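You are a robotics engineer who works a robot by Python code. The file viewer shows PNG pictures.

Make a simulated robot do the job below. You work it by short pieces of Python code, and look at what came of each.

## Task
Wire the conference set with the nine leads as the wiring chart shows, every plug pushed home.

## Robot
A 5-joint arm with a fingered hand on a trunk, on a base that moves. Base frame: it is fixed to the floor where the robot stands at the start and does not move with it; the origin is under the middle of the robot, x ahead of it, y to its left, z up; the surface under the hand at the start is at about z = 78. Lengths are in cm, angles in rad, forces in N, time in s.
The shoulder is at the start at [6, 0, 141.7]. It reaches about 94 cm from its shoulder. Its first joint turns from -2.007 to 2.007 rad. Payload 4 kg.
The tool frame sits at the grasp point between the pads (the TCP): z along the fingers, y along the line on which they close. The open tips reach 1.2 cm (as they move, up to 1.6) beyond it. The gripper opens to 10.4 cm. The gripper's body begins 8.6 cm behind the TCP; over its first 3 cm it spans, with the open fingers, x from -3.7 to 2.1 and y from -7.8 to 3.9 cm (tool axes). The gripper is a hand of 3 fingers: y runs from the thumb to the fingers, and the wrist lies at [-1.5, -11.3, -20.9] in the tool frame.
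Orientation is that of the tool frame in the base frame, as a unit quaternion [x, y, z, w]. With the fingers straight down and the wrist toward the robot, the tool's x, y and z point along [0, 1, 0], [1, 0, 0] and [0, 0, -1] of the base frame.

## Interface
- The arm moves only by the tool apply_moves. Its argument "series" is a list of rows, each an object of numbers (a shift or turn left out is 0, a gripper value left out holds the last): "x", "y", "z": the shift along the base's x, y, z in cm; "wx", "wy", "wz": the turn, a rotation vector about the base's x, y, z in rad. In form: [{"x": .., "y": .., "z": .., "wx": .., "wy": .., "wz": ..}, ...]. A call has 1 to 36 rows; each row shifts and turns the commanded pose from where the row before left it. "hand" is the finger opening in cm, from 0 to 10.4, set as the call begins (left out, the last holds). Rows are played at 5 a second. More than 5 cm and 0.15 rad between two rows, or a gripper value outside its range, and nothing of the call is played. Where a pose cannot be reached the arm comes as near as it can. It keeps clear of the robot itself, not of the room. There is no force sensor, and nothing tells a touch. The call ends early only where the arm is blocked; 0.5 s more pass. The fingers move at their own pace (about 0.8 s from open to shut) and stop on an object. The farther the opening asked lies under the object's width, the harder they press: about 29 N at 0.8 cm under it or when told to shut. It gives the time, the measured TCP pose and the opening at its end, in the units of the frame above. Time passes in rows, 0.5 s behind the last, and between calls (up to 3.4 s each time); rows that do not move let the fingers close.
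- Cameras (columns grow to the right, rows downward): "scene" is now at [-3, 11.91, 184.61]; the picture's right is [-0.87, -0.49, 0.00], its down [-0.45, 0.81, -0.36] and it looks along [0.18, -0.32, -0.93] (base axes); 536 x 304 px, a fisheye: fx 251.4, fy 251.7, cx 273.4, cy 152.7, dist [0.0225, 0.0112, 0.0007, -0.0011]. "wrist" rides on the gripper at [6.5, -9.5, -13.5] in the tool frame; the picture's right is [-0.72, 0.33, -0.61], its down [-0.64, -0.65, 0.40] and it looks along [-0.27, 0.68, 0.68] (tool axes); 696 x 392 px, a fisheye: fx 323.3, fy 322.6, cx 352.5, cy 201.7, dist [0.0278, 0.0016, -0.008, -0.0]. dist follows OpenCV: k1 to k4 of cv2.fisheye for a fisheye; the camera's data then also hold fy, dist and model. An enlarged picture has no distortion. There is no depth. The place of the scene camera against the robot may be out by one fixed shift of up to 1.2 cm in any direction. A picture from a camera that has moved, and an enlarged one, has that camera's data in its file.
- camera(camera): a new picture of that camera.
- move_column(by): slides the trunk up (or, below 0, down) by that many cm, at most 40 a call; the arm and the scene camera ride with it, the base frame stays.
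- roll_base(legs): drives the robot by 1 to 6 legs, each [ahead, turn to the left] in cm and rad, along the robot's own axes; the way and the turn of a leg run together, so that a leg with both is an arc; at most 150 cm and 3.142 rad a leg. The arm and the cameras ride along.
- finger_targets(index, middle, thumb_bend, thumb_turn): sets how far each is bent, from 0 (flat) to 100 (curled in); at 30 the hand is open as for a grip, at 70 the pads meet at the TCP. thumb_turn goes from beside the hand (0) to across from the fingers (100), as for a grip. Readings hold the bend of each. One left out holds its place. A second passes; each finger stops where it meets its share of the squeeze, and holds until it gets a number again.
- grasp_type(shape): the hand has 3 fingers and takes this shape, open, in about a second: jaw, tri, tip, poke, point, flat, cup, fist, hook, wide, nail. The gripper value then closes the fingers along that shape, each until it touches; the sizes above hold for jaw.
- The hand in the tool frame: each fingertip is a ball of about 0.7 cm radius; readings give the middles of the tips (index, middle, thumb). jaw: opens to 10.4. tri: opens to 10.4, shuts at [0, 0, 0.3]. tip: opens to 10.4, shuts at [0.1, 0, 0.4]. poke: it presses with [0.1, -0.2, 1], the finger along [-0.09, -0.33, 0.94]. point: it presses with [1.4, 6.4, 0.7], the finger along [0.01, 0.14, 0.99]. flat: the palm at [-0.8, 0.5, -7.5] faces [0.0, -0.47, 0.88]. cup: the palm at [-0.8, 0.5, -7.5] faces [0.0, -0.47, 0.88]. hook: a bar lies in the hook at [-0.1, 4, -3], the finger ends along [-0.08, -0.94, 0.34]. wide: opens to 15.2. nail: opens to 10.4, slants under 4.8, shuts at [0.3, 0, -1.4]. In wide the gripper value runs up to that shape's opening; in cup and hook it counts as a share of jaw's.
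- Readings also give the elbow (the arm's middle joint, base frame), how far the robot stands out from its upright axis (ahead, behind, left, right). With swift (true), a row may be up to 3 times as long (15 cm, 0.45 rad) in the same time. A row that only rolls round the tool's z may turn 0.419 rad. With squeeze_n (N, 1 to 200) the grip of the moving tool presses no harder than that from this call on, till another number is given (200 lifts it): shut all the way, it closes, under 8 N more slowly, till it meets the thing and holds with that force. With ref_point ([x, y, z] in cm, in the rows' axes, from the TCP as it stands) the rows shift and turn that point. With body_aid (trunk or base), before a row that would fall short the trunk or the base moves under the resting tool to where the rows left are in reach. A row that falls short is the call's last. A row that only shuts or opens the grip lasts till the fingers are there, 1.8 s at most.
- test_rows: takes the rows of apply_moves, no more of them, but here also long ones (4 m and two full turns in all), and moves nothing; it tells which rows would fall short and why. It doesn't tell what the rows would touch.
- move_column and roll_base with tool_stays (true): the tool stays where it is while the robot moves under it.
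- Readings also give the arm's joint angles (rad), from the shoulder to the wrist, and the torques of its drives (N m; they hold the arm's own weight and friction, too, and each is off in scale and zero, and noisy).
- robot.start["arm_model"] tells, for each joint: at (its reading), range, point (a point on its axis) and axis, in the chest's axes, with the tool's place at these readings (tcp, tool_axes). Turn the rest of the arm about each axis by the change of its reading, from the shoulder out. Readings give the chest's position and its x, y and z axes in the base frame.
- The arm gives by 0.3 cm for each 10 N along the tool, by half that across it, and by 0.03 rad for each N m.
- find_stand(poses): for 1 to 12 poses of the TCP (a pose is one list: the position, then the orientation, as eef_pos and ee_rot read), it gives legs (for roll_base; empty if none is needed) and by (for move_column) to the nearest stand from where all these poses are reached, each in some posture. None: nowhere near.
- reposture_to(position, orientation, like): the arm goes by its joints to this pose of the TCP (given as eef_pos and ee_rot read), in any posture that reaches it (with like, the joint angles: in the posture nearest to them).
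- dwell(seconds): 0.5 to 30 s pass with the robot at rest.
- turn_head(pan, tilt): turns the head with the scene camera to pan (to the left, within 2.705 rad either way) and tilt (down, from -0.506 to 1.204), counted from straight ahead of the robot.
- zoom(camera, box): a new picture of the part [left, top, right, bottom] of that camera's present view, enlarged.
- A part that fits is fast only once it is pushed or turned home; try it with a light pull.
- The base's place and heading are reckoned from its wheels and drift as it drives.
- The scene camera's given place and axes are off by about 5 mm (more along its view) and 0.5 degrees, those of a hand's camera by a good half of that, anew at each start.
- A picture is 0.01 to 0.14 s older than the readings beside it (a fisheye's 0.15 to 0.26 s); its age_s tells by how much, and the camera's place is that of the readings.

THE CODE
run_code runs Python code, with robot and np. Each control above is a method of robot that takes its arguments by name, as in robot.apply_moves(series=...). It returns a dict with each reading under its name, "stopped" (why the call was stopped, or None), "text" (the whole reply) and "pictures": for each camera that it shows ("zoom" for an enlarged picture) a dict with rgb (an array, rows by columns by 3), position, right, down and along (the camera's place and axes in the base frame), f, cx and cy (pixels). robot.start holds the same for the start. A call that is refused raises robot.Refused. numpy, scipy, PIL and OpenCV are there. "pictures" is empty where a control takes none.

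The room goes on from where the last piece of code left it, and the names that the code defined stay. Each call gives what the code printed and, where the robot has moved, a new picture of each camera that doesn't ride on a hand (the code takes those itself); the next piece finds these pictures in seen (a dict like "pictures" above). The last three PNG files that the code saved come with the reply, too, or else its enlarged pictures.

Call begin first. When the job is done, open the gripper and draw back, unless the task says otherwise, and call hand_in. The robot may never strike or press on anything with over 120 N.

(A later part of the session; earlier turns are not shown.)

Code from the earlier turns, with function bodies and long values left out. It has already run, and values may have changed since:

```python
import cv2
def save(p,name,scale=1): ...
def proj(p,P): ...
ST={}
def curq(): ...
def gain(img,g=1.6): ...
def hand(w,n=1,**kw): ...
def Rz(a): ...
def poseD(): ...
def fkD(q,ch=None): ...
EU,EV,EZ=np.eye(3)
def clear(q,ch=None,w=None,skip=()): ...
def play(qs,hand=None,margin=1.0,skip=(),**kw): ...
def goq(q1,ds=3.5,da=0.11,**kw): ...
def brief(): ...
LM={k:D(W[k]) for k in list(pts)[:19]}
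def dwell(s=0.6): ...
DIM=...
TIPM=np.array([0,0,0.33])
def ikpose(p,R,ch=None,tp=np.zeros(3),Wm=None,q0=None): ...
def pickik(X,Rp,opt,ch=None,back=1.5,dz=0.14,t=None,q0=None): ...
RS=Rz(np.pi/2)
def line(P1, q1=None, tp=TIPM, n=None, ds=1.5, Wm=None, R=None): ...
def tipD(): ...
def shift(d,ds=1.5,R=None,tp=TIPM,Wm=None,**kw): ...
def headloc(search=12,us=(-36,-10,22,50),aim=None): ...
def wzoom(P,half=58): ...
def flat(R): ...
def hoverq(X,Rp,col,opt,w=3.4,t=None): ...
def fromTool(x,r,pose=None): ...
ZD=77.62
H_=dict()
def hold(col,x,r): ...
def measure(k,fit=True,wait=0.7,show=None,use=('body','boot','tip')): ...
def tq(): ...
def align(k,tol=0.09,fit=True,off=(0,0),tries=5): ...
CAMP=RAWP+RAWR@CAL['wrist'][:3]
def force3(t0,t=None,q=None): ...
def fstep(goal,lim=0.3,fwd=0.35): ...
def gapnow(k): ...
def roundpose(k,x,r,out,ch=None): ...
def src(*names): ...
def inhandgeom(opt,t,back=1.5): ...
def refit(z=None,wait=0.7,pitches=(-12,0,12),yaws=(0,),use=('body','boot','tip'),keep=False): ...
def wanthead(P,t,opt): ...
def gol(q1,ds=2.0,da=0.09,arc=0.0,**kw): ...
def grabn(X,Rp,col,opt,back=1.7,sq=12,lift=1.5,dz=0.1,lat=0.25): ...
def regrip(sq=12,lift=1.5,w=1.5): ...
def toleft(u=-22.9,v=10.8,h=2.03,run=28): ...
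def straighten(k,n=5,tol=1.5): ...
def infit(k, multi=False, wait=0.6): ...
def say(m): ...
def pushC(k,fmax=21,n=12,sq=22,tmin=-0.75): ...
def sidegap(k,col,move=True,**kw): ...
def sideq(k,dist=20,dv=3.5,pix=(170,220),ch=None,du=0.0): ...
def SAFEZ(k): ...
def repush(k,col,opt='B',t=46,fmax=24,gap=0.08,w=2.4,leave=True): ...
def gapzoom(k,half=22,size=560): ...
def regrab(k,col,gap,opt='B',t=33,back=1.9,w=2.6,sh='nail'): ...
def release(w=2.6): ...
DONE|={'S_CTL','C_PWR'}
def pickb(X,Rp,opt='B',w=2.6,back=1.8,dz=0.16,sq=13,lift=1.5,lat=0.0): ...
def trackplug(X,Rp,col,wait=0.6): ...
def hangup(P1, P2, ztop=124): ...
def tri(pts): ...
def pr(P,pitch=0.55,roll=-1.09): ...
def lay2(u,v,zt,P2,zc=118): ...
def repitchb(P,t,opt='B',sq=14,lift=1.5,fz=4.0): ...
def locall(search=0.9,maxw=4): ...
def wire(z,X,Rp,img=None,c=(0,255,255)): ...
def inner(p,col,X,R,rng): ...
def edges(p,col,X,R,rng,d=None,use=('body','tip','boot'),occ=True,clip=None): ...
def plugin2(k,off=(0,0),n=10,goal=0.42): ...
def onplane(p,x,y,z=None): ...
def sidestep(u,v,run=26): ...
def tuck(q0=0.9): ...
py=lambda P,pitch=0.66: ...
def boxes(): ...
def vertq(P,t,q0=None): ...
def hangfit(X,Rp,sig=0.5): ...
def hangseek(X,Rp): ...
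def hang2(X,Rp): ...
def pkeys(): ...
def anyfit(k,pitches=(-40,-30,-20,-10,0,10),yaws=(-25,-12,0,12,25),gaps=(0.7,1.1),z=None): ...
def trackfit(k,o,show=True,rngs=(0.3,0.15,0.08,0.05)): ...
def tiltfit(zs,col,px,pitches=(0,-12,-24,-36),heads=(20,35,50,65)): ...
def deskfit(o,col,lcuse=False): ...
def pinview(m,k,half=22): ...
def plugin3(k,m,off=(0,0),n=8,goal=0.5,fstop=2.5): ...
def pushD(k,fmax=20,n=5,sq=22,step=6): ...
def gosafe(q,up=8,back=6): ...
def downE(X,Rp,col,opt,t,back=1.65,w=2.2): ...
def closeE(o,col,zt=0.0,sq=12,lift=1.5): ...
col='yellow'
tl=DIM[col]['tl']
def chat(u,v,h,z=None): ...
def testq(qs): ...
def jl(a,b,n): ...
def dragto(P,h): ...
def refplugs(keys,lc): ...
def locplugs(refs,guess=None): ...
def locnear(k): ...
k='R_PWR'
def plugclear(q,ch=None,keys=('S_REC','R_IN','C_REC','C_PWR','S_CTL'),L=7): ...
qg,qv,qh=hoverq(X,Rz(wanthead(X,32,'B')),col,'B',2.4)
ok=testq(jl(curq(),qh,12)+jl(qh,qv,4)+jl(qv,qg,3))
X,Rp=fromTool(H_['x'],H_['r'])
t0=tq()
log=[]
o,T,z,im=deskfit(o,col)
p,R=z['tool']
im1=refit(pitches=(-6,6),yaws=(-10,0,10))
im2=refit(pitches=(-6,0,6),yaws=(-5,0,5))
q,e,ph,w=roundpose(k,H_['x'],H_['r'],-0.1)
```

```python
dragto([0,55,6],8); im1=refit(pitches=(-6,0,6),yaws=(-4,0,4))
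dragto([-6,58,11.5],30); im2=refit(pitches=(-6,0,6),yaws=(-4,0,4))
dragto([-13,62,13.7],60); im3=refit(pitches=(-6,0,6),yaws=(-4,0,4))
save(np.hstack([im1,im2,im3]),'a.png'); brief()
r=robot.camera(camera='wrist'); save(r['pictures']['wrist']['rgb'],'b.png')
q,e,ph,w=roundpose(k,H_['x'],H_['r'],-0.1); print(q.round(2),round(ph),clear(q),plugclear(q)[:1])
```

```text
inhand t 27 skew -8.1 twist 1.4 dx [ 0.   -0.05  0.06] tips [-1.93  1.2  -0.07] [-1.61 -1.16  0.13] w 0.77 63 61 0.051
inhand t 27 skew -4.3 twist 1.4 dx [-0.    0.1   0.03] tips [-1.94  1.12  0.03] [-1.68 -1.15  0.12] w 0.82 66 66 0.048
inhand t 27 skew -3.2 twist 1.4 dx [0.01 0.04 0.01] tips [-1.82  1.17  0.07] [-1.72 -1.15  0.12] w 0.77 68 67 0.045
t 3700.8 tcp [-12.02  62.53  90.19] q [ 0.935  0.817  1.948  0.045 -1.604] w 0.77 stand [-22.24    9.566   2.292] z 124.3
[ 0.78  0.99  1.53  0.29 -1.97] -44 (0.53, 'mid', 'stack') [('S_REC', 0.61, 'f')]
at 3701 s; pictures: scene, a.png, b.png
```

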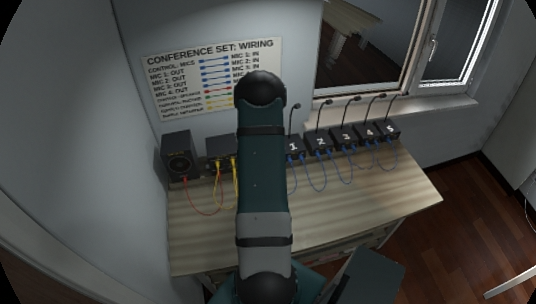

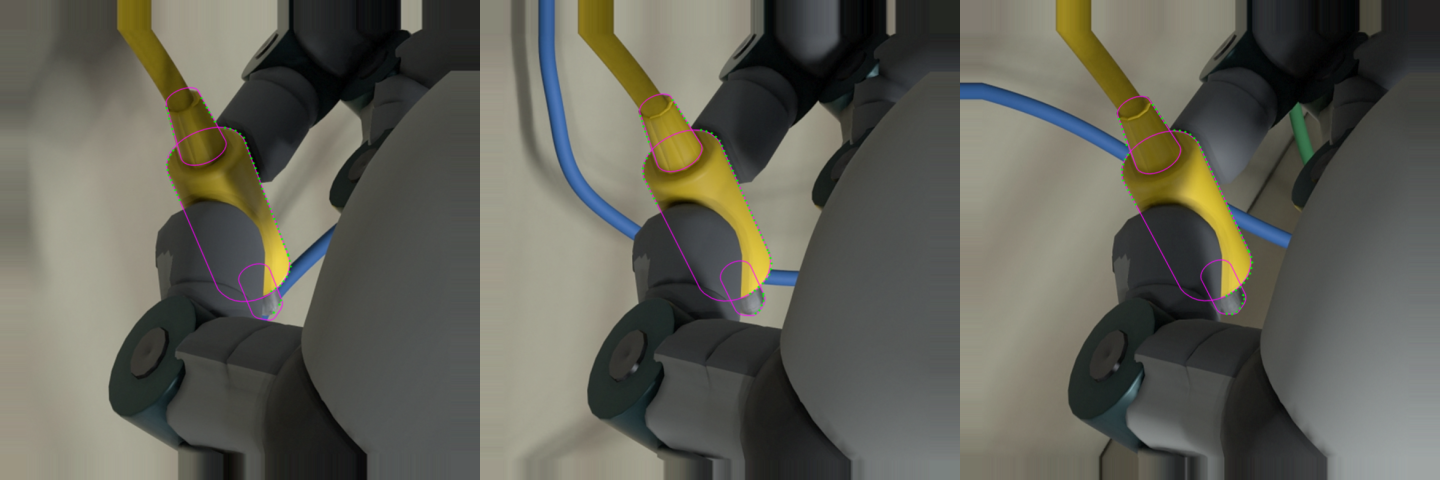

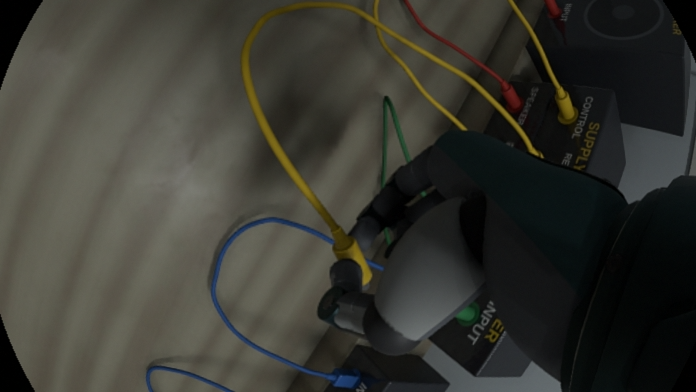

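```python
gol(roundpose(k,H_['x'],H_['r'],tl+5.5)[0],ds=1.2,da=0.07); im1=refit(pitches=(-6,0,6),yaws=(-3,3)); H_['r0']=H_['r'].copy()
lc=locall(); print('all',lc and (lc['n'],lc['rms'],lc['x'].round(3)))
gol(roundpose(k,H_['x'],H_['r'],tl+1.6)[0],ds=1.0)
r=robot.camera(camera='wrist'); save(r['pictures']['wrist']['rgb'],'b.png')
m=measure(k); save(np.hstack([im1,m['im']]),'a.png'); print(m['lc']['keys'])
q,e,ph,w=roundpose(k,H_['x'],H_['r'],-0.1); print(q.round(2),round(ph),clear(q),plugclear(q)[:2])
```

```text
inhand t 25 skew -4.6 twist 1.6 dx [-0.09 -0.02  0.1 ] tips [-1.77  1.22 -0.01] [-1.64 -1.07  0.17] w 0.82 68 66 0.039
all (5, 0.02, array([ 0.044,  0.34 , -0.142,  0.003,  0.004,  0.002]))
R_PWR du 0.23 dz 0.15 depth -1.05 gap 1.99 | yaw -1.1 pitch 2.4 roll -43.4 | slip [ 0.06 -0.09 -0.06] n 69 0.055 loc 12 0.08 [-0.03  0.03 -0.02] w 0.72
['C_MIC_l', 'R_IN_l', 'SPK_l', 'SPK_r', 'C_MIC_l', 'R_IN_l', 'R_IN_r', 'M1I_l', 'M1O_l', 'M2I_l', 'mic1', 'rec_r']
[ 0.78  1.02  1.45  0.43 -1.99] -44 (0.46, 'mid', 'stack') [('S_REC', 0.65, 'f'), ('R_IN', 4.2, 'kn')]
at 3706 s; pictures: scene, b.png, a.png
```

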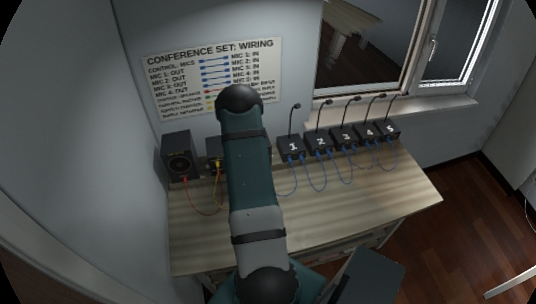

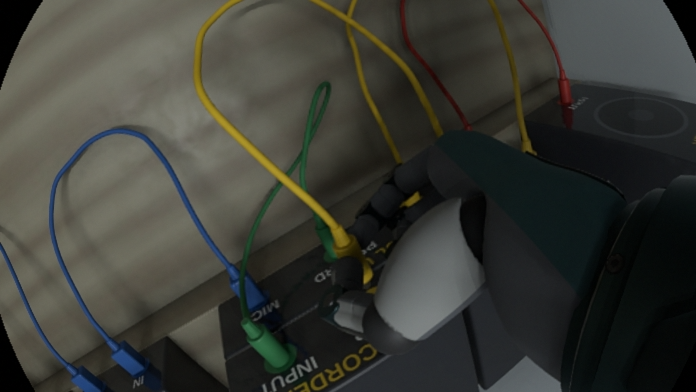

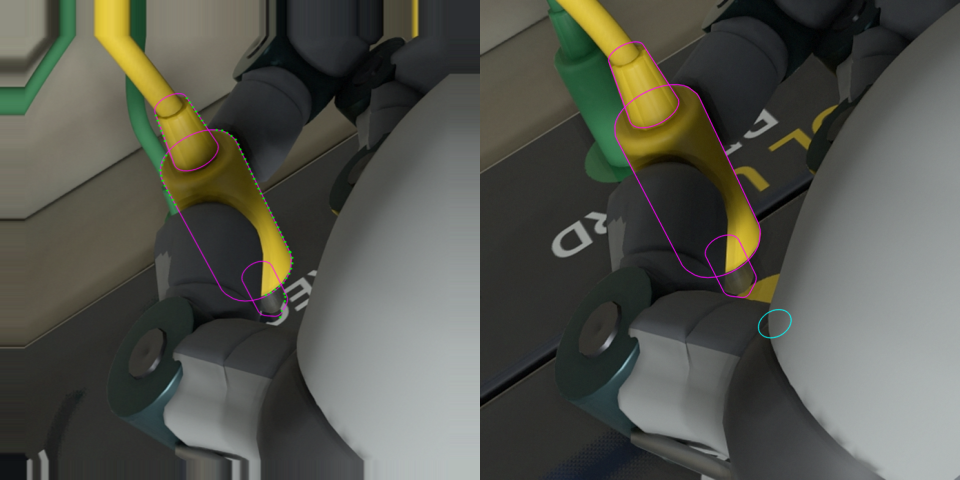

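```python
m=align(k,0.07); im0,z=pinview(m,k,24); save(im0,'a.png'); print(clear(curq()),plugclear(curq())[:1],proj(z,LM[k]),proj(z,LM[k]+[0.1,0,0]),proj(z,LM[k]+[0,0,0.1]),proj(z,LM[k]+[0,0.1,0]))
```

```text
R_PWR du 0.23 dz 0.16 depth -1.05 gap 1.99 | yaw -1.1 pitch 2.5 roll -43.4 | slip [ 0.   -0.    0.01] n 70 0.07 loc 12 0.08 [ 0. -0. -0.] w 0.72
R_PWR du 0.02 dz -0.01 depth -0.26 gap 1.20 | yaw 0.2 pitch -0.5 roll -43.6 | slip [-0.    0.01 -0.  ] n 67 0.065 loc 14 0.09 [-0.03 -0.04  0.01] w 0.72
(2.13, 'mid', 'stack') [('S_REC', 0.98, 'f')] [363.078 323.769] [350.878 331.787] [369.377 331.697] [368.098 333.964]
at 3708 s; pictures: scene, a.png
```

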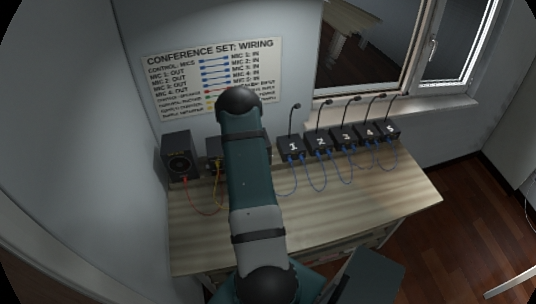

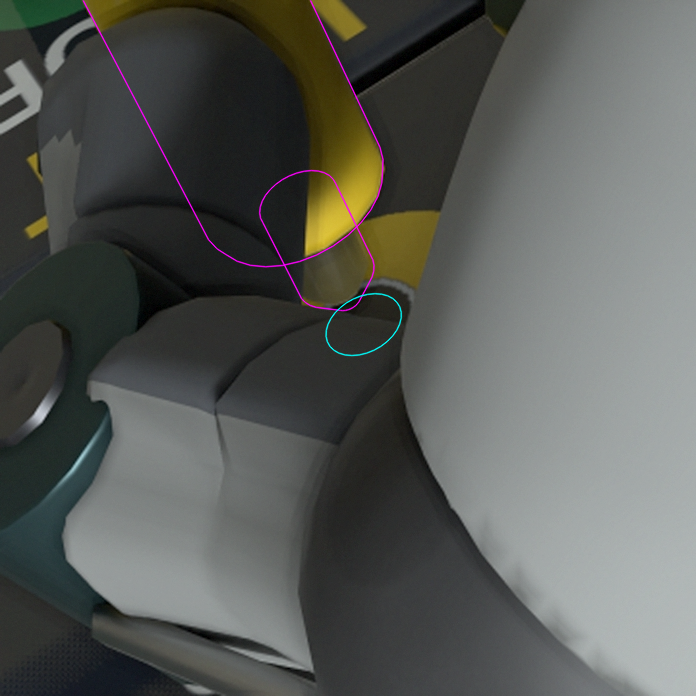

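```python
m=plugin3(k,m,off=(-0.02,0.0),goal=0.42)
im,z=pinview(m,k,24); save(im,'a.png'); print(clear(curq()),plugclear(curq())[:1])
```

```text
R_PWR
   du depth dz yaw pitch F w n
   (0.04, -0.26, -0.01, 0.0, -0.0, 0.0, 0.0, 0.0, 0.72, 14)
   (-0.11, -0.06, -0.02, 2.0, -0.0, -0.2, 0.4, -0.7, 0.71, 14)
   (-0.02, -0.06, -0.07, 3.0, -1.0, -0.2, 0.1, 0.3, 0.71, 14)
   (-0.06, 0.14, -0.02, 3.0, 0.0, -0.5, 0.5, 0.3, 0.71, 14)
   (0.0, 0.22, 0.13, 2.0, 1.0, 0.3, 2.8, -0.2, 0.79, 13)
(1.62, 'mid', 'stack') [('S_REC', 0.99, 'f')]
at 3713 s; pictures: scene, a.png
```

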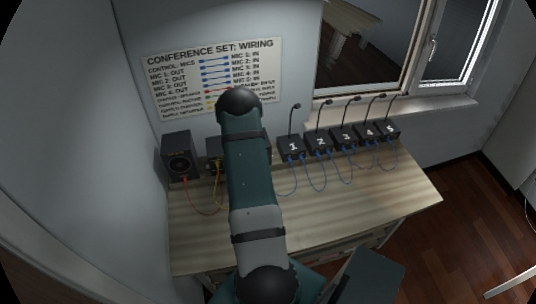

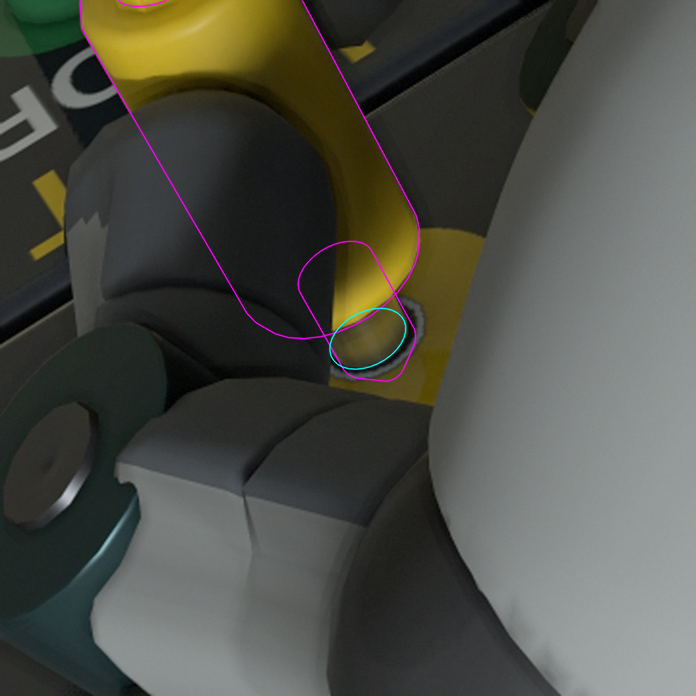

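```python
m=pushD(k,n=4,fmax=17); save(m['im'],'a.png'); print(clear(curq()),plugclear(curq())[:1])
```

```text
gap back slip yaw pitch F w inl
   (0.69, -1.73, -0.11, 3.0, -1.0, -0.2, 1.7, 0.5, 0.82, 61)
   (0.6, -1.73, -0.1, 0.0, -1.0, -1.9, 3.7, 0.8, 0.68, 61)
   (0.48, -1.67, -0.12, -2.0, 3.0, -0.8, 7.2, 1.5, 0.68, 56)
   (0.4, -1.66, -0.14, -2.0, 3.0, 1.2, 9.1, 4.0, 0.71, 54)
   (0.23, -1.53, -0.08, 2.0, -2.0, -0.1, 8.9, 4.1, 0.7, 64)
(0.91, 'mid', 'stack') [('S_REC', 0.91, 'f')]
at 3720 s; pictures: scene, a.png
```

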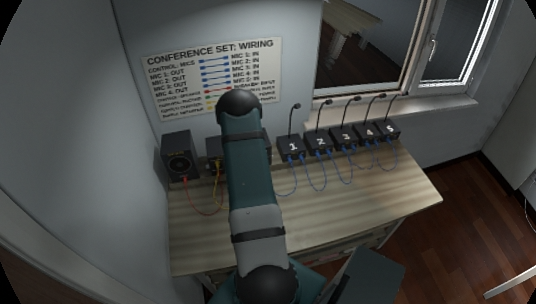

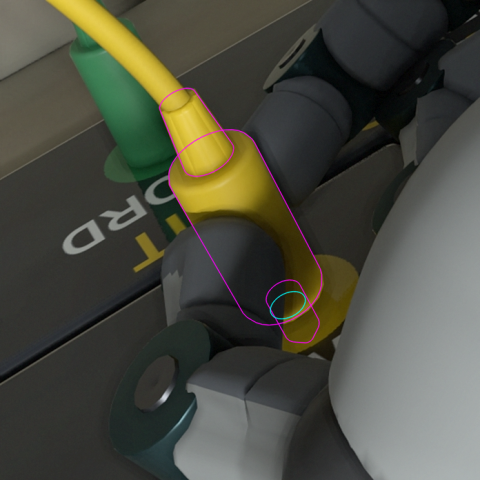

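```python
m=pushD(k,n=4,fmax=16); save(m['im'],'a.png'); print(clear(curq()),plugclear(curq())[:1])
```

```text
gap back slip yaw pitch F w inl
   (0.22, -1.53, -0.08, 2.0, -2.0, -0.0, 9.0, 3.8, 0.7, 64)
   (-0.03, -1.59, -0.1, 1.0, 0.0, -1.9, 11.3, 2.3, 0.68, 64)
   (-0.04, -1.56, -0.1, 0.0, -0.0, -5.3, 15.3, 2.1, 0.68, 61)
(0.45, 'mid', 'stack') [('S_REC', 0.58, 'f')]
at 3723 s; pictures: scene, a.png
```

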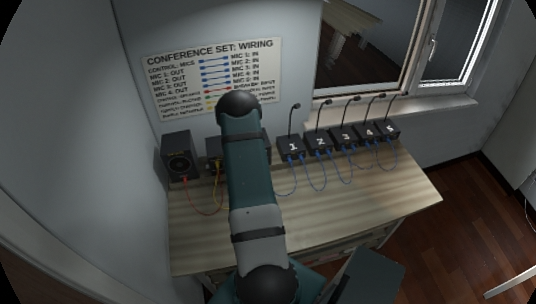

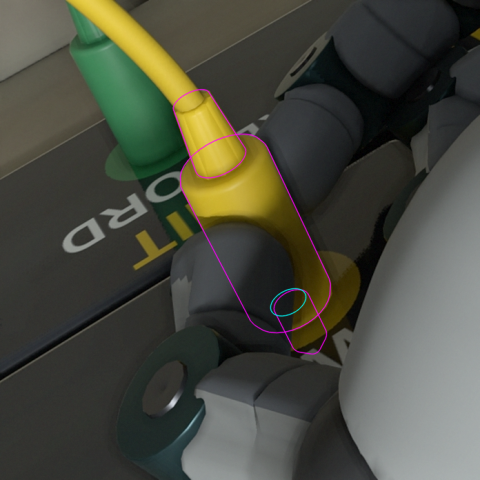

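```python
fstep([0,4,0]); dwell(0.5); hand(0,squeeze_n=5); hand(1.9); R=poseD()[1]; print(R[:,2].round(2),plugclear(curq())[:2])
d=-2.5*R[:,2]+[0.3,-0.2,0.8]; qs=line(tipD()+d,ds=0.7,Wm=np.eye(3)*3,tp=TIPM); print([plugclear(q)[0][1] for q in qs],[clear(q)[0] for q in qs])
play(qs,margin=-0.2); shift([0.3,-1.0,4.5],margin=0.0,Wm=np.eye(3)*2); H_.clear(); DONE.add(k); brief(); print(len(DONE),DONE)
q,c_,cl=sideq('S_REC'); print(q.round(2),c_,cl,fkD(q)[0].round(1),plugclear(q))
```

```text
[ 0.57  0.4  -0.72] [('S_REC', 0.17, 'f'), ('R_IN', 4.05, 'kn')]
[0.1, 0.26, 0.52, 0.87, 1.3] [0.71, 0.98, 1.26, 1.51, 1.77]
t 3728.2 tcp [-19.59  73.26  97.72] q [ 0.768  0.817  1.599  0.482 -1.979] w 2.01 stand [-22.24    9.566   2.292] z 124.4
18 {'C_REC', 'M3I', 'C_MIC', 'M2O', 'SPK', 'C_SPK', 'S_REC', 'R_PWR', 'M5I', 'M1O', 'C_PWR', 'M2I', 'M1I', 'S_CTL', 'R_IN', 'M4O', 'M4I', 'M3O'}
[0.61 0.86 1.59 0.83 2.77] 1.6913436138733775e-23 6.25 [-31.8  68.   94.7] [('S_REC', 5.74, 'tip'), ('R_IN', 17.27, 'kn'), ('C_REC', 14.5, 'kn'), ('C_PWR', 10.44, 'tip'), ('S_CTL', 4.3, 'tip')]
at 3728 s; pictures: scene
```

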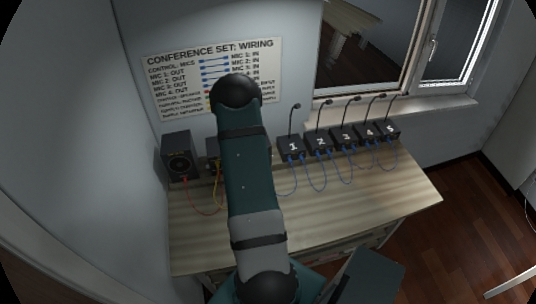

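```python
shift([0,-9,7],ds=2,Wm=np.eye(3)*0.5)
a=curq(); a[1:]=[0.55,2.1,-0.2,a[4]]; goq(a); 
q,c_,cl=sideq('R_PWR',dist=25,dv=3.0); print(q.round(2),c_,cl,fkD(q)[0].round(1))
a[4]=q[4]; print(min(clear(x) for x in jl(curq(),a,20))); goq(a); gosafe(q); dwell(0.6)
ims=[cv2.resize(gapzoom(kk,half=18),(460,460),interpolation=cv2.INTER_AREA) for kk in ('S_CTL','S_REC','R_PWR','R_IN')]
save(np.vstack([np.hstack(ims[:2]),np.hstack(ims[2:])]),'a.png')
r=robot.camera(camera='wrist'); save(r['pictures']['wrist']['rgb'],'b.png')
```

```text
[ 0.95  0.96  1.17  0.62 -0.35] 1.7527695547376908e-27 4.85 [-11.   79.6 101.3]
(9.69, 'kn', 'stack')
at 3739 s; pictures: scene, a.png, b.png
```

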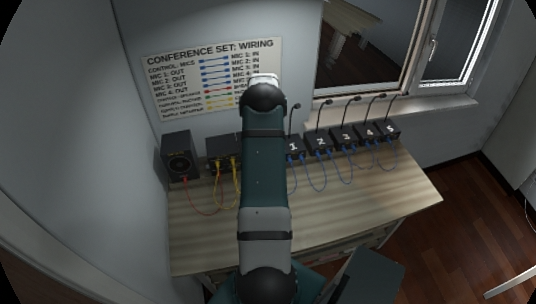

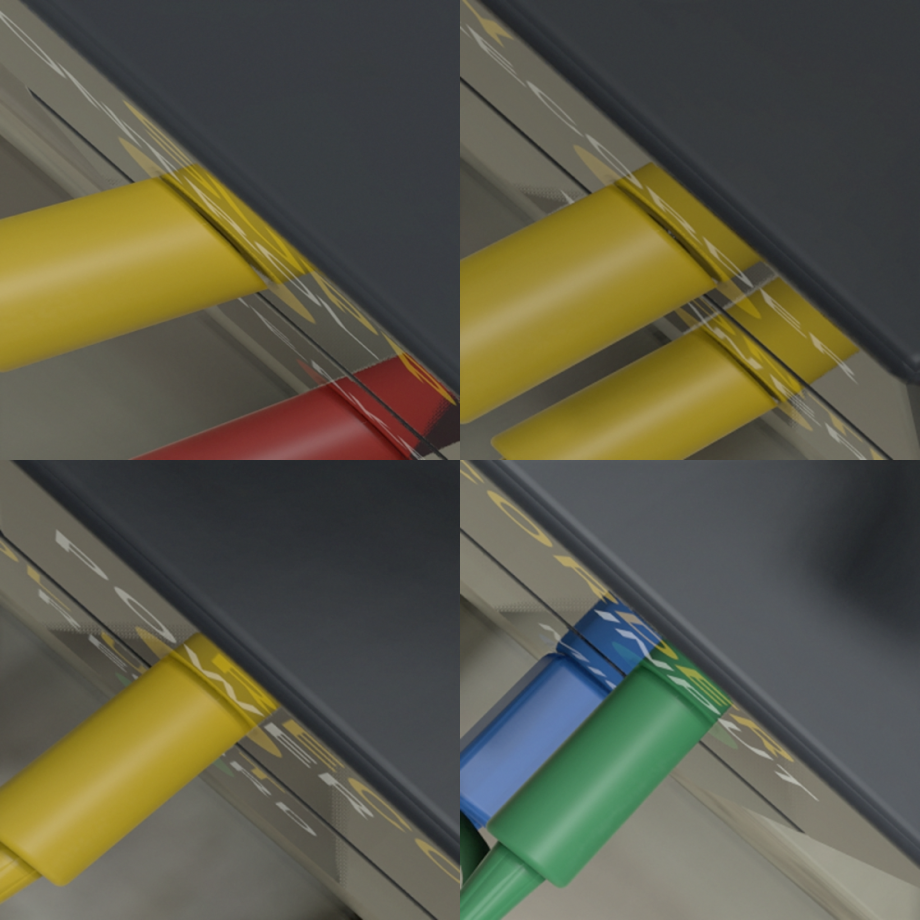

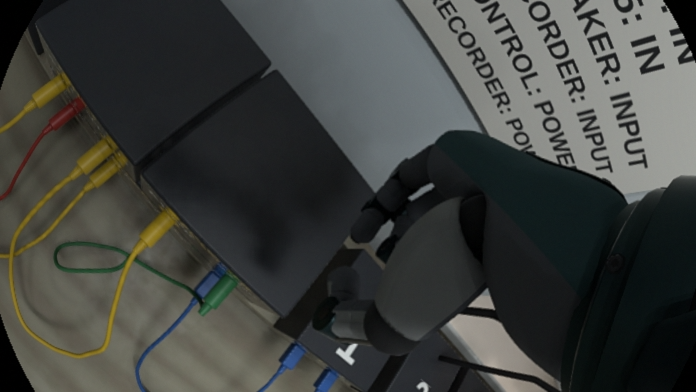

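```python
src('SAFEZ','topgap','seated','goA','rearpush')
for kk in ('SPK','M1I','M1O','M2I','M2O','M3I','M3O','M4I'):
    q,c_,cl=sideq(kk,dist=22,dv=3.0); p,R=fkD(q); print(kk,LM[kk].round(1),q.round(2),round(c_,2),cl,p.round(1),(p+R@CAMP-LM[kk]).round(1))
```

```text
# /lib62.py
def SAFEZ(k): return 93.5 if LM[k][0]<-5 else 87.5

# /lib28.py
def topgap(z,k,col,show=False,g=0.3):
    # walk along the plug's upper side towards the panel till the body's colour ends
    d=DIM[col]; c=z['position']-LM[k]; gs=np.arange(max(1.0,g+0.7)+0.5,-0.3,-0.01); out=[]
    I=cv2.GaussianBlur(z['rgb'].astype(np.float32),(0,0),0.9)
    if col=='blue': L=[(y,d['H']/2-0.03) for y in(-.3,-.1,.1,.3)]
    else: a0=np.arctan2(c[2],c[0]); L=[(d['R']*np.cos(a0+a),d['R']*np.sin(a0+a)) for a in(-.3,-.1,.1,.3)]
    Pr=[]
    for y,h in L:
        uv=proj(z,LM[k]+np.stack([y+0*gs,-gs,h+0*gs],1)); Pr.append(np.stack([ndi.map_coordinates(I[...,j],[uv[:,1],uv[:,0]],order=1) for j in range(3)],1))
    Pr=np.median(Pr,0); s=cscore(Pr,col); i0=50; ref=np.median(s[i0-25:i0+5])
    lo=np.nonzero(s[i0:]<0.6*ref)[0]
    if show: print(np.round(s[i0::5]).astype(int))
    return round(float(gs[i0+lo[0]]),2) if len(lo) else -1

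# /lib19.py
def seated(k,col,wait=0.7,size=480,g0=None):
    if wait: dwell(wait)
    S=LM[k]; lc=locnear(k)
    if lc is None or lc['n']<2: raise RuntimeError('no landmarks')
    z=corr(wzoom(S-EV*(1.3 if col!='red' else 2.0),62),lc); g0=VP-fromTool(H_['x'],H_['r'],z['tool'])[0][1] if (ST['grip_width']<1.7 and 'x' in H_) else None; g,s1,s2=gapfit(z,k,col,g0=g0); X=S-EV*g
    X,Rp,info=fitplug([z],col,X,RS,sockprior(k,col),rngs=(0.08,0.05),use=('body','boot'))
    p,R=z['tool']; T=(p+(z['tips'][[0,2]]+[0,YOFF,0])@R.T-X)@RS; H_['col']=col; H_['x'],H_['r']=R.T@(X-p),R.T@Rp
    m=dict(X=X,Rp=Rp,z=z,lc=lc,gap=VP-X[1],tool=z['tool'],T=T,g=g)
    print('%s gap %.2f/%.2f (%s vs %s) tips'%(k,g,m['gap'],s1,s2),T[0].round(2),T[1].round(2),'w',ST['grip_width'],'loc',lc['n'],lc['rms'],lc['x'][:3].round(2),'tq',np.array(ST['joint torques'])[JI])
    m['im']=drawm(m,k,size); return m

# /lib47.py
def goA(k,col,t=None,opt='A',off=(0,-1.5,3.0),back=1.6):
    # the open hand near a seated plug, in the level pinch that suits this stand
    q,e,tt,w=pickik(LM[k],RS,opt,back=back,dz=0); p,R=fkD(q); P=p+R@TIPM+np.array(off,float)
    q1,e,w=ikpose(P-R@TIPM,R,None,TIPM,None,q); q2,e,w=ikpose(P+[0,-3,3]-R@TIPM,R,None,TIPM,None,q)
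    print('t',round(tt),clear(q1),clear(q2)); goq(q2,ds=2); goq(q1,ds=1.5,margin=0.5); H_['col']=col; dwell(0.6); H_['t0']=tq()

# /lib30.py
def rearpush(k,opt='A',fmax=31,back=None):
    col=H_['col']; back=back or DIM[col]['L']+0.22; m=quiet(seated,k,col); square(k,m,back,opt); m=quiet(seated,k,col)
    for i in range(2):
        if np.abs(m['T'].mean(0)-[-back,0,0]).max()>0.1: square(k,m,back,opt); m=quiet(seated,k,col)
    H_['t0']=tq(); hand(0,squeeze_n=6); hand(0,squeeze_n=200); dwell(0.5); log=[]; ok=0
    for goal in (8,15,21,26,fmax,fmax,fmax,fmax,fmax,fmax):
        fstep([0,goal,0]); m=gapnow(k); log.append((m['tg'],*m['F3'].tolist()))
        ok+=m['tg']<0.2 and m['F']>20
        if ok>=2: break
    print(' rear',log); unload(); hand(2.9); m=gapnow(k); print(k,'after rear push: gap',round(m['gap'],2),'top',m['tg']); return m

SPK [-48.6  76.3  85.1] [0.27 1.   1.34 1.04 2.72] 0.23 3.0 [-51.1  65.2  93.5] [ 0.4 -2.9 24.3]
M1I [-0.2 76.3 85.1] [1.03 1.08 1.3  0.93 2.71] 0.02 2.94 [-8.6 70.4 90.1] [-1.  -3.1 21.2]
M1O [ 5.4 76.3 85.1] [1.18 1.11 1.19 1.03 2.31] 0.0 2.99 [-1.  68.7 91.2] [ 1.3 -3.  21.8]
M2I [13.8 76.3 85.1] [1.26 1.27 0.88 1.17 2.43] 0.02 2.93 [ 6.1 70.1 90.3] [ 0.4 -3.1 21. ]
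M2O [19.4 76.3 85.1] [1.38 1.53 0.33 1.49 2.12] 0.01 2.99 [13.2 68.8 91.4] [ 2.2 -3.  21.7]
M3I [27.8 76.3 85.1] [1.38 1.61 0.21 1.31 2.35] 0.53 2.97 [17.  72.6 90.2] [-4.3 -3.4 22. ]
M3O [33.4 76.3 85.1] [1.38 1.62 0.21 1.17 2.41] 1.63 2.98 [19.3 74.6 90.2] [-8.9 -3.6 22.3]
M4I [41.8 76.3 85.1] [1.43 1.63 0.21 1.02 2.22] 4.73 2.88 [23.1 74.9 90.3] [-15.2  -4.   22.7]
at 3739 s; pictures: none, as the robot has not moved
```

```python
def viewgap(kk,others=(),dist=22,dv=3.0,half=16):
    q,c_,cl=sideq(kk,dist=dist,dv=dv); P=tipD()
    if P[2]<99: shift([0,-1.5,3.5],ds=1.5,Wm=np.eye(3)*3); P=tipD()
    shift([0,min(0,63-P[1]),max(0,102-P[2])],ds=2,Wm=np.eye(3)*0.5)
    p,R=fkD(q); qa=ikpose(p+[0,-6,9],R,None,TIPM,np.eye(3)*3,q)[0]
    if abs(qa[4]-curq()[4])>1.0:
        a=curq(); a[1:4]=[0.55,2.1,-0.2]; goq(a); a[4]=qa[4]; goq(a); goq(qa)
    else: gol(qa)
    gol(q); dwell(0.6); out=[]
    for k2 in (kk,)+tuple(others):
        z=wzoom(LM[k2]-EV*0.3,half); d=proj(z,LM[k2]-EV)-proj(z,LM[k2]); ang=np.degrees(np.arctan2(d[1],d[0]))-90; M=cv2.getRotationMatrix2D((348,348),float(ang),1.0)
        im=cv2.resize(cv2.warpAffine(gain(z['rgb']),M,(696,696)),(520,520),interpolation=cv2.INTER_AREA); cv2.putText(im,k2,(10,505),0,0.9,(255,255,255),2); out.append(im)
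    return out
ims=viewgap('SPK'); ims+=viewgap('M1I',('C_MIC',)); save(np.hstack(ims),'a.png')
ims=viewgap('M1O'); ims+=viewgap('M2I',('M2O',)); save(np.hstack(ims),'b.png'); brief()
```

```text
t 3776.2 tcp [ 6.13 70.28 90.32] q [1.262 1.281 0.857 1.189 2.436] w 2.0 stand [-22.348   9.666   2.292] z 124.4
at 3776 s; pictures: scene, a.png, b.png
```

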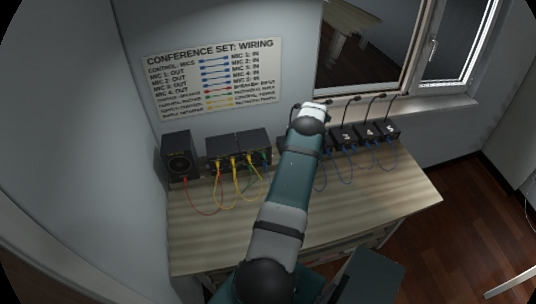

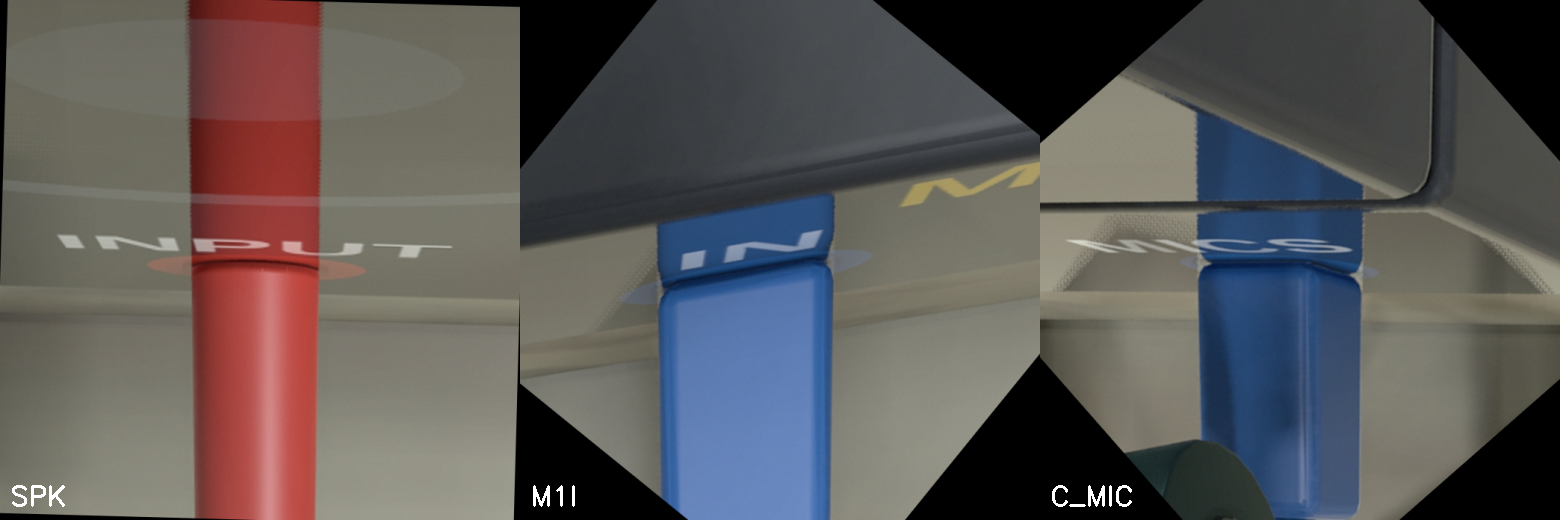

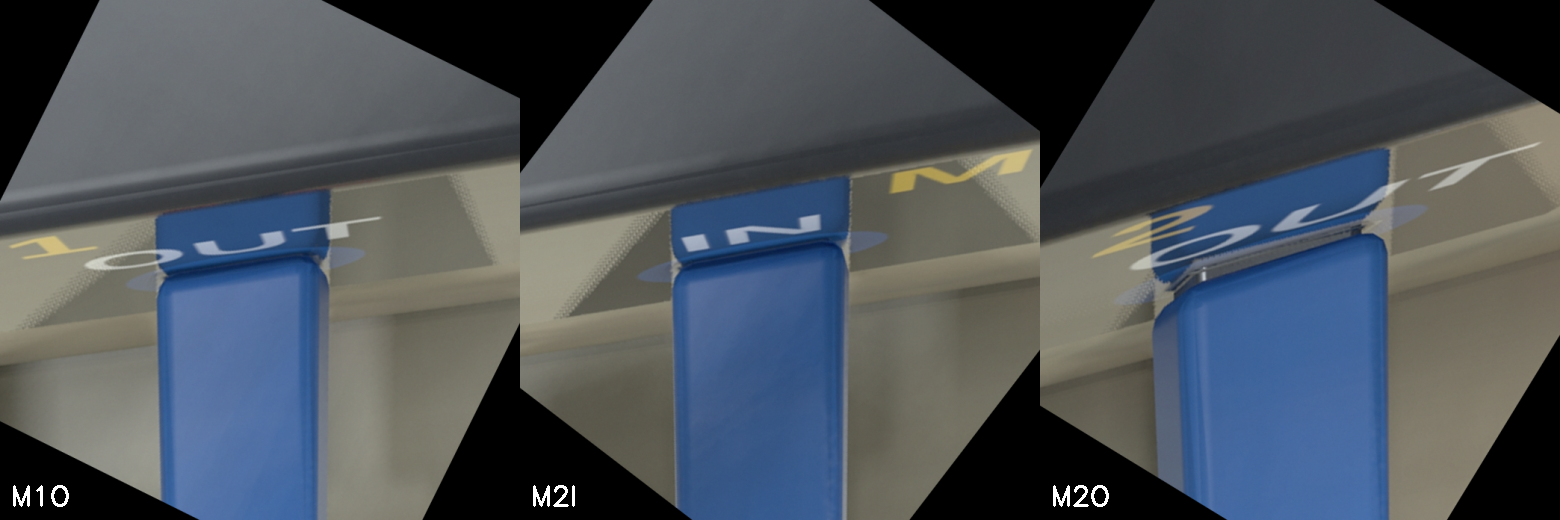

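```python
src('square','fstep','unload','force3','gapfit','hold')
import glob,re
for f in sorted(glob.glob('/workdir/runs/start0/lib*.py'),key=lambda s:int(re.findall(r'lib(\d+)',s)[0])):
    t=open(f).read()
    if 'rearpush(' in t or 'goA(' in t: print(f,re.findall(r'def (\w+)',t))
print(DIM['blue'])
for kk in ('M2O','M3I','M3O'):
    q,e,tt,w=pickik(LM[kk],RS,'A',back=2.9,dz=0); print(kk,q.round(2),round(e,2),round(tt),w.round(1),clear(q))
```

```text
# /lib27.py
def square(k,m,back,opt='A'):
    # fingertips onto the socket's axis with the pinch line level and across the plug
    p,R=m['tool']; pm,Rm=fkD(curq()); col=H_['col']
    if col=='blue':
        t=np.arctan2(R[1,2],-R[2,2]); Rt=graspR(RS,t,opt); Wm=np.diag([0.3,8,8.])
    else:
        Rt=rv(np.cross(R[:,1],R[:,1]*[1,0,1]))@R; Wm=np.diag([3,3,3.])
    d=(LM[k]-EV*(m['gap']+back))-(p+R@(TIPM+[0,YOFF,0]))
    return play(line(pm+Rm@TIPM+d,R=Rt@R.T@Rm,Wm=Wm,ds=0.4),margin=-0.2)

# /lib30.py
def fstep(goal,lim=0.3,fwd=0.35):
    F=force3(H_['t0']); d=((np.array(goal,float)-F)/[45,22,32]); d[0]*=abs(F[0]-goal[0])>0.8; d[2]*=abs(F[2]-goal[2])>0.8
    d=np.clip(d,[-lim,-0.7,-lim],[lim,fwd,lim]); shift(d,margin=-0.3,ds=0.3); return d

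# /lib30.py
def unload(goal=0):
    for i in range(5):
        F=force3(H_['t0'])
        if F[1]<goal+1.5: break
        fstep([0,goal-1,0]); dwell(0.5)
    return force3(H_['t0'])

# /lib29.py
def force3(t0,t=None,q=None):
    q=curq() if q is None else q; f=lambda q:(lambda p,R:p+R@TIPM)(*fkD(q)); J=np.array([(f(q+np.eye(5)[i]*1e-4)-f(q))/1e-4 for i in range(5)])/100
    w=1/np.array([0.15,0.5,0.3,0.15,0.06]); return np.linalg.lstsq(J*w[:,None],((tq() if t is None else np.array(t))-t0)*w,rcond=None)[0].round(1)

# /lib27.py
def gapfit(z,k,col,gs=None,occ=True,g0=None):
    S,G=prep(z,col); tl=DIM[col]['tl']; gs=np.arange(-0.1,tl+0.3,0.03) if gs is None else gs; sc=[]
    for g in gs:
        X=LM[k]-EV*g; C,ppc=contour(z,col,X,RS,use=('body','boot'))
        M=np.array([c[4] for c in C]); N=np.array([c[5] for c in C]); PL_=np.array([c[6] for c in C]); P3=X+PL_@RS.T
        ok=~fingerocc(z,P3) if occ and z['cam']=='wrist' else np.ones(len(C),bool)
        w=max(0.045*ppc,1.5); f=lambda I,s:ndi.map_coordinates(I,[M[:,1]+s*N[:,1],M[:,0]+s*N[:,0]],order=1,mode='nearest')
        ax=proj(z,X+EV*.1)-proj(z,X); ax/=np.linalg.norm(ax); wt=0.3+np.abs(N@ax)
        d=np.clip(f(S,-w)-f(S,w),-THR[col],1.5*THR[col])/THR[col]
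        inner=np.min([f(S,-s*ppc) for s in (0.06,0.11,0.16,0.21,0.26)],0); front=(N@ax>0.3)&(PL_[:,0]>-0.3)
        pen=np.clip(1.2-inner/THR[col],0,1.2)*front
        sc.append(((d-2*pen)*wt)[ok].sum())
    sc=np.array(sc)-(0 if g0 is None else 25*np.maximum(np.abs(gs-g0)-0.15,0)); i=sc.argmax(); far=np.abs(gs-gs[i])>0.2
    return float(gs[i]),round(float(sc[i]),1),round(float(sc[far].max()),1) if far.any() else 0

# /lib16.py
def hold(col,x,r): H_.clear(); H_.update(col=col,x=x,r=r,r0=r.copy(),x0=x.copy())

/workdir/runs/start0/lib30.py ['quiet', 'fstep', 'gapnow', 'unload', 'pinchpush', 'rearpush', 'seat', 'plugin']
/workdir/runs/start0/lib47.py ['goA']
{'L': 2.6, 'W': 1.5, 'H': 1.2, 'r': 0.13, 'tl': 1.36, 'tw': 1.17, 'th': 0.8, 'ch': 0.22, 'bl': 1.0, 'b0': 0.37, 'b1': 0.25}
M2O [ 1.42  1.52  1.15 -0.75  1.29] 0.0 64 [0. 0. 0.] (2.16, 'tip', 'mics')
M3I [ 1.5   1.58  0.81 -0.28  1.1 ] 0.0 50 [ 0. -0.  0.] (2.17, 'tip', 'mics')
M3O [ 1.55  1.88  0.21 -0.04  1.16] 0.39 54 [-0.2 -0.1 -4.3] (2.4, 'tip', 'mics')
at 3776 s; pictures: none, as the robot has not moved
```

```python
k='M2O'; col='blue'
def upback():
    P=tipD()
    if P[2]<99: shift([0,-1.5,3.5],ds=1.5,Wm=np.eye(3)*3); P=tipD()
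    shift([0,min(0,62-P[1]),max(0,99-P[2])],ds=2,Wm=np.eye(3)*0.5)
x_,r_=inhandgeom('A',42,2.85); q,e,ph,w=roundpose(k,x_,r_,0.1); print(q.round(2),round(e,2),ph,clear(q))
upback(); p,R=fkD(q); gol(ikpose(p-R[:,2]*6+[0,-4,8],R,None,TIPM,np.diag([6,0.3,6]),q)[0])
im=regrab(k,col,0.1,opt='A',t=42,back=2.85,w=2.6,sh='tip'); m=gapnow(k); print(m['gap'],m['tg'],m['T'].round(2)); save(np.hstack([im,m['im']]),'a.png')
r=robot.camera(camera='wrist'); save(r['pictures']['wrist']['rgb'],'b.png')
```

```text
[ 1.42  1.39  1.1  -0.12  1.2 ] 0.0 13.0 (2.22, 'tip', 'mics')
centred [-0.   -0.    0.07]
0.09029402737557746 0.15 [[-2.83 -2.05 -0.37]
 [-2.84  1.99  0.54]]
at 3793 s; pictures: scene, a.png, b.png
```

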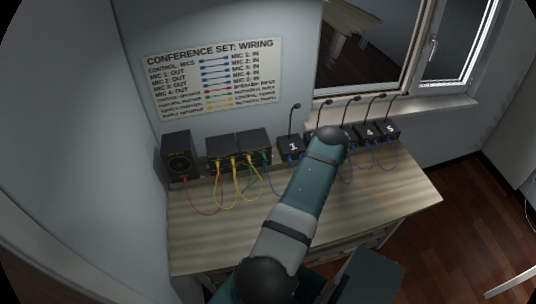

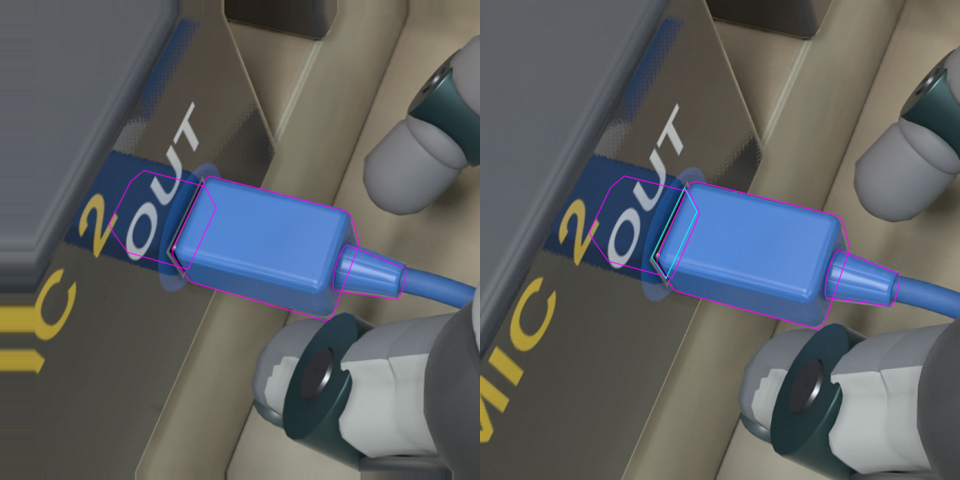

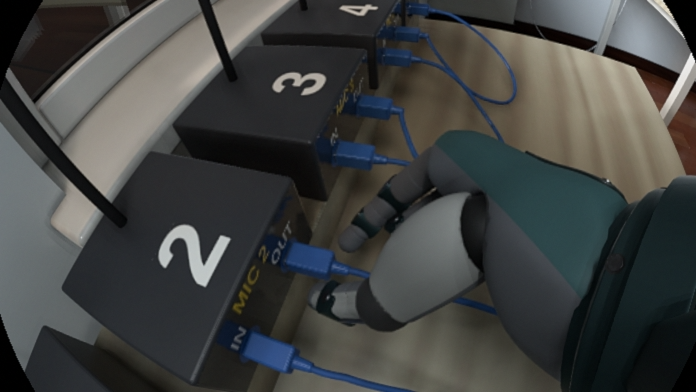

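```python
def gz(k,half=16,size=420,lab=''):
    z=wzoom(LM[k]-EV*0.3,half); d=proj(z,LM[k]-EV)-proj(z,LM[k]); ang=np.degrees(np.arctan2(d[1],d[0]))-90; M=cv2.getRotationMatrix2D((348,348),float(ang),1.0)
    im=cv2.resize(cv2.warpAffine(gain(z['rgb']),M,(696,696)),(size,size),interpolation=cv2.INTER_AREA); cv2.putText(im,k+' '+lab,(10,size-12),0,0.8,(255,255,255),2); return im
def rear2(k,goals=(7,13,18,22,25),sq=22):
    ims=[gz(k,lab='before')]; H_['t0']=tq(); hand(0,squeeze_n=6); hand(0,squeeze_n=sq); dwell(0.5); log=[]
    for goal in goals:
        fstep([0,goal,0]); m=gapnow(k); log.append((m['tg'],round(float(m['gap']),2),*m['F3'].tolist(),*m['T'].mean(0).round(2).tolist(),ST['grip_width']))
        if np.abs(m['T'].mean(0)[1:]).max()>0.45 or m['T'].mean(0)[0]>-2.0: print('slipping'); break
    print(' top gap F tips w',*log,sep='\n   '); ims.append(gz(k,lab='%.0f N'%m['F'])); return ims,m
ims,m=rear2(k); save(np.hstack(ims+[cv2.resize(m['im'],(420,420))]),'a.png')
```

```text
Traceback (most recent call last):
  File "code344", line 10, in <module>
    ims,m=rear2(k); save(np.hstack(ims+[cv2.resize(m['im'],(420,420))]),'a.png')
          ~~~~~^^^
  File "code344", line 7, in rear2
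    fstep([0,goal,0]); m=gapnow(k); log.append((m['tg'],round(float(m['gap']),2),*m['F3'].tolist(),*m['T'].mean(0).round(2).tolist(),ST['grip_width']))
                         ~~~~~~^^^
RuntimeError: no landmarks
at 3798 s; pictures: scene, 5927_zoom.png, 5928_zoom.png, 5931_zoom.png
```

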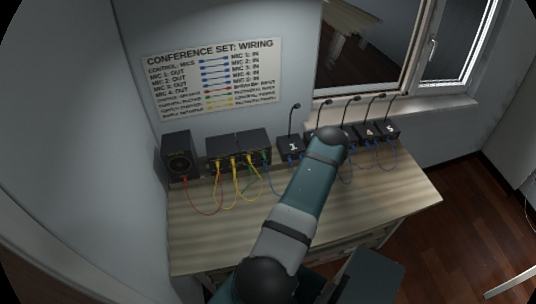

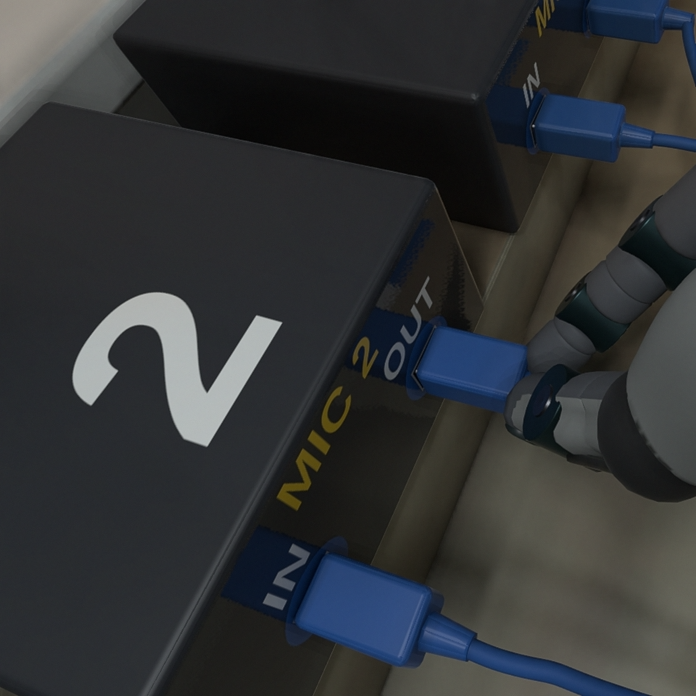

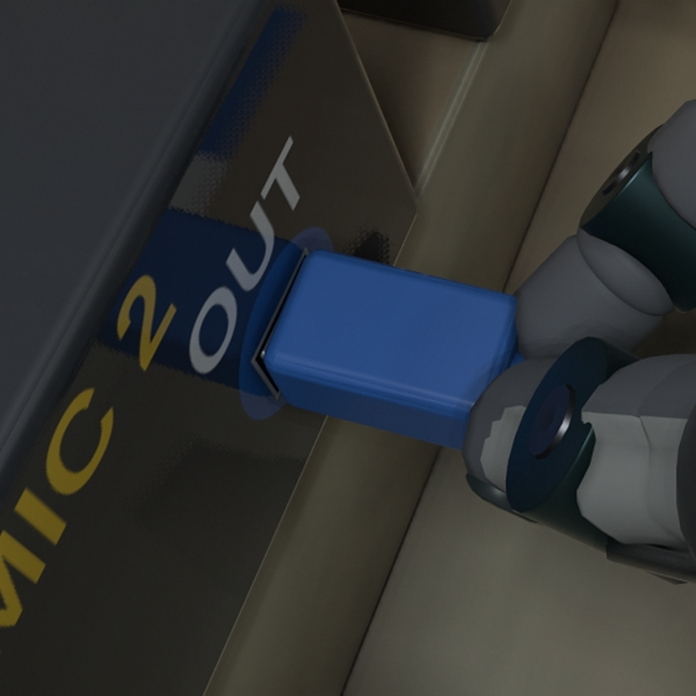

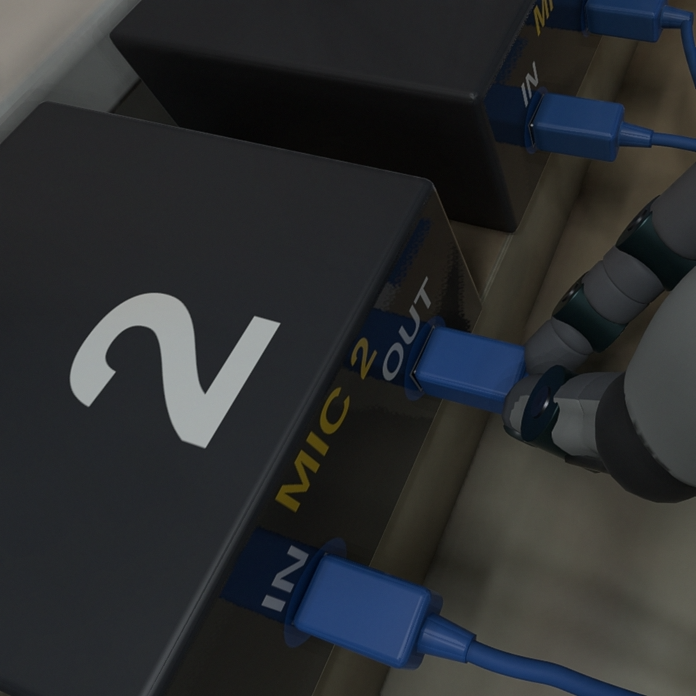

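```python
print(force3(H_['t0']),ST['grip_width']); ims=[gz(k,lab='%.0f N'%force3(H_['t0'])[1])]
for goal in (16,21,25):
    fstep([0,goal,0]); dwell(0.6); F=force3(H_['t0']); print(F,ST['grip_width'],tipD().round(2)); ims.append(gz(k,lab='%.0f N'%F[1]))
save(np.hstack(ims),'a.png')
```

```text
[-2.1 12.5 -0.9] 0.2
[-1.6 16.4 -1.6] 0.2 [19.57 72.89 85.19]
[-1.6 19.  -1.7] 0.21 [19.6  72.92 85.21]
[-1.7 24.6 -1.8] 0.21 [19.62 72.77 85.3 ]
at 3802 s; pictures: scene, a.png
```

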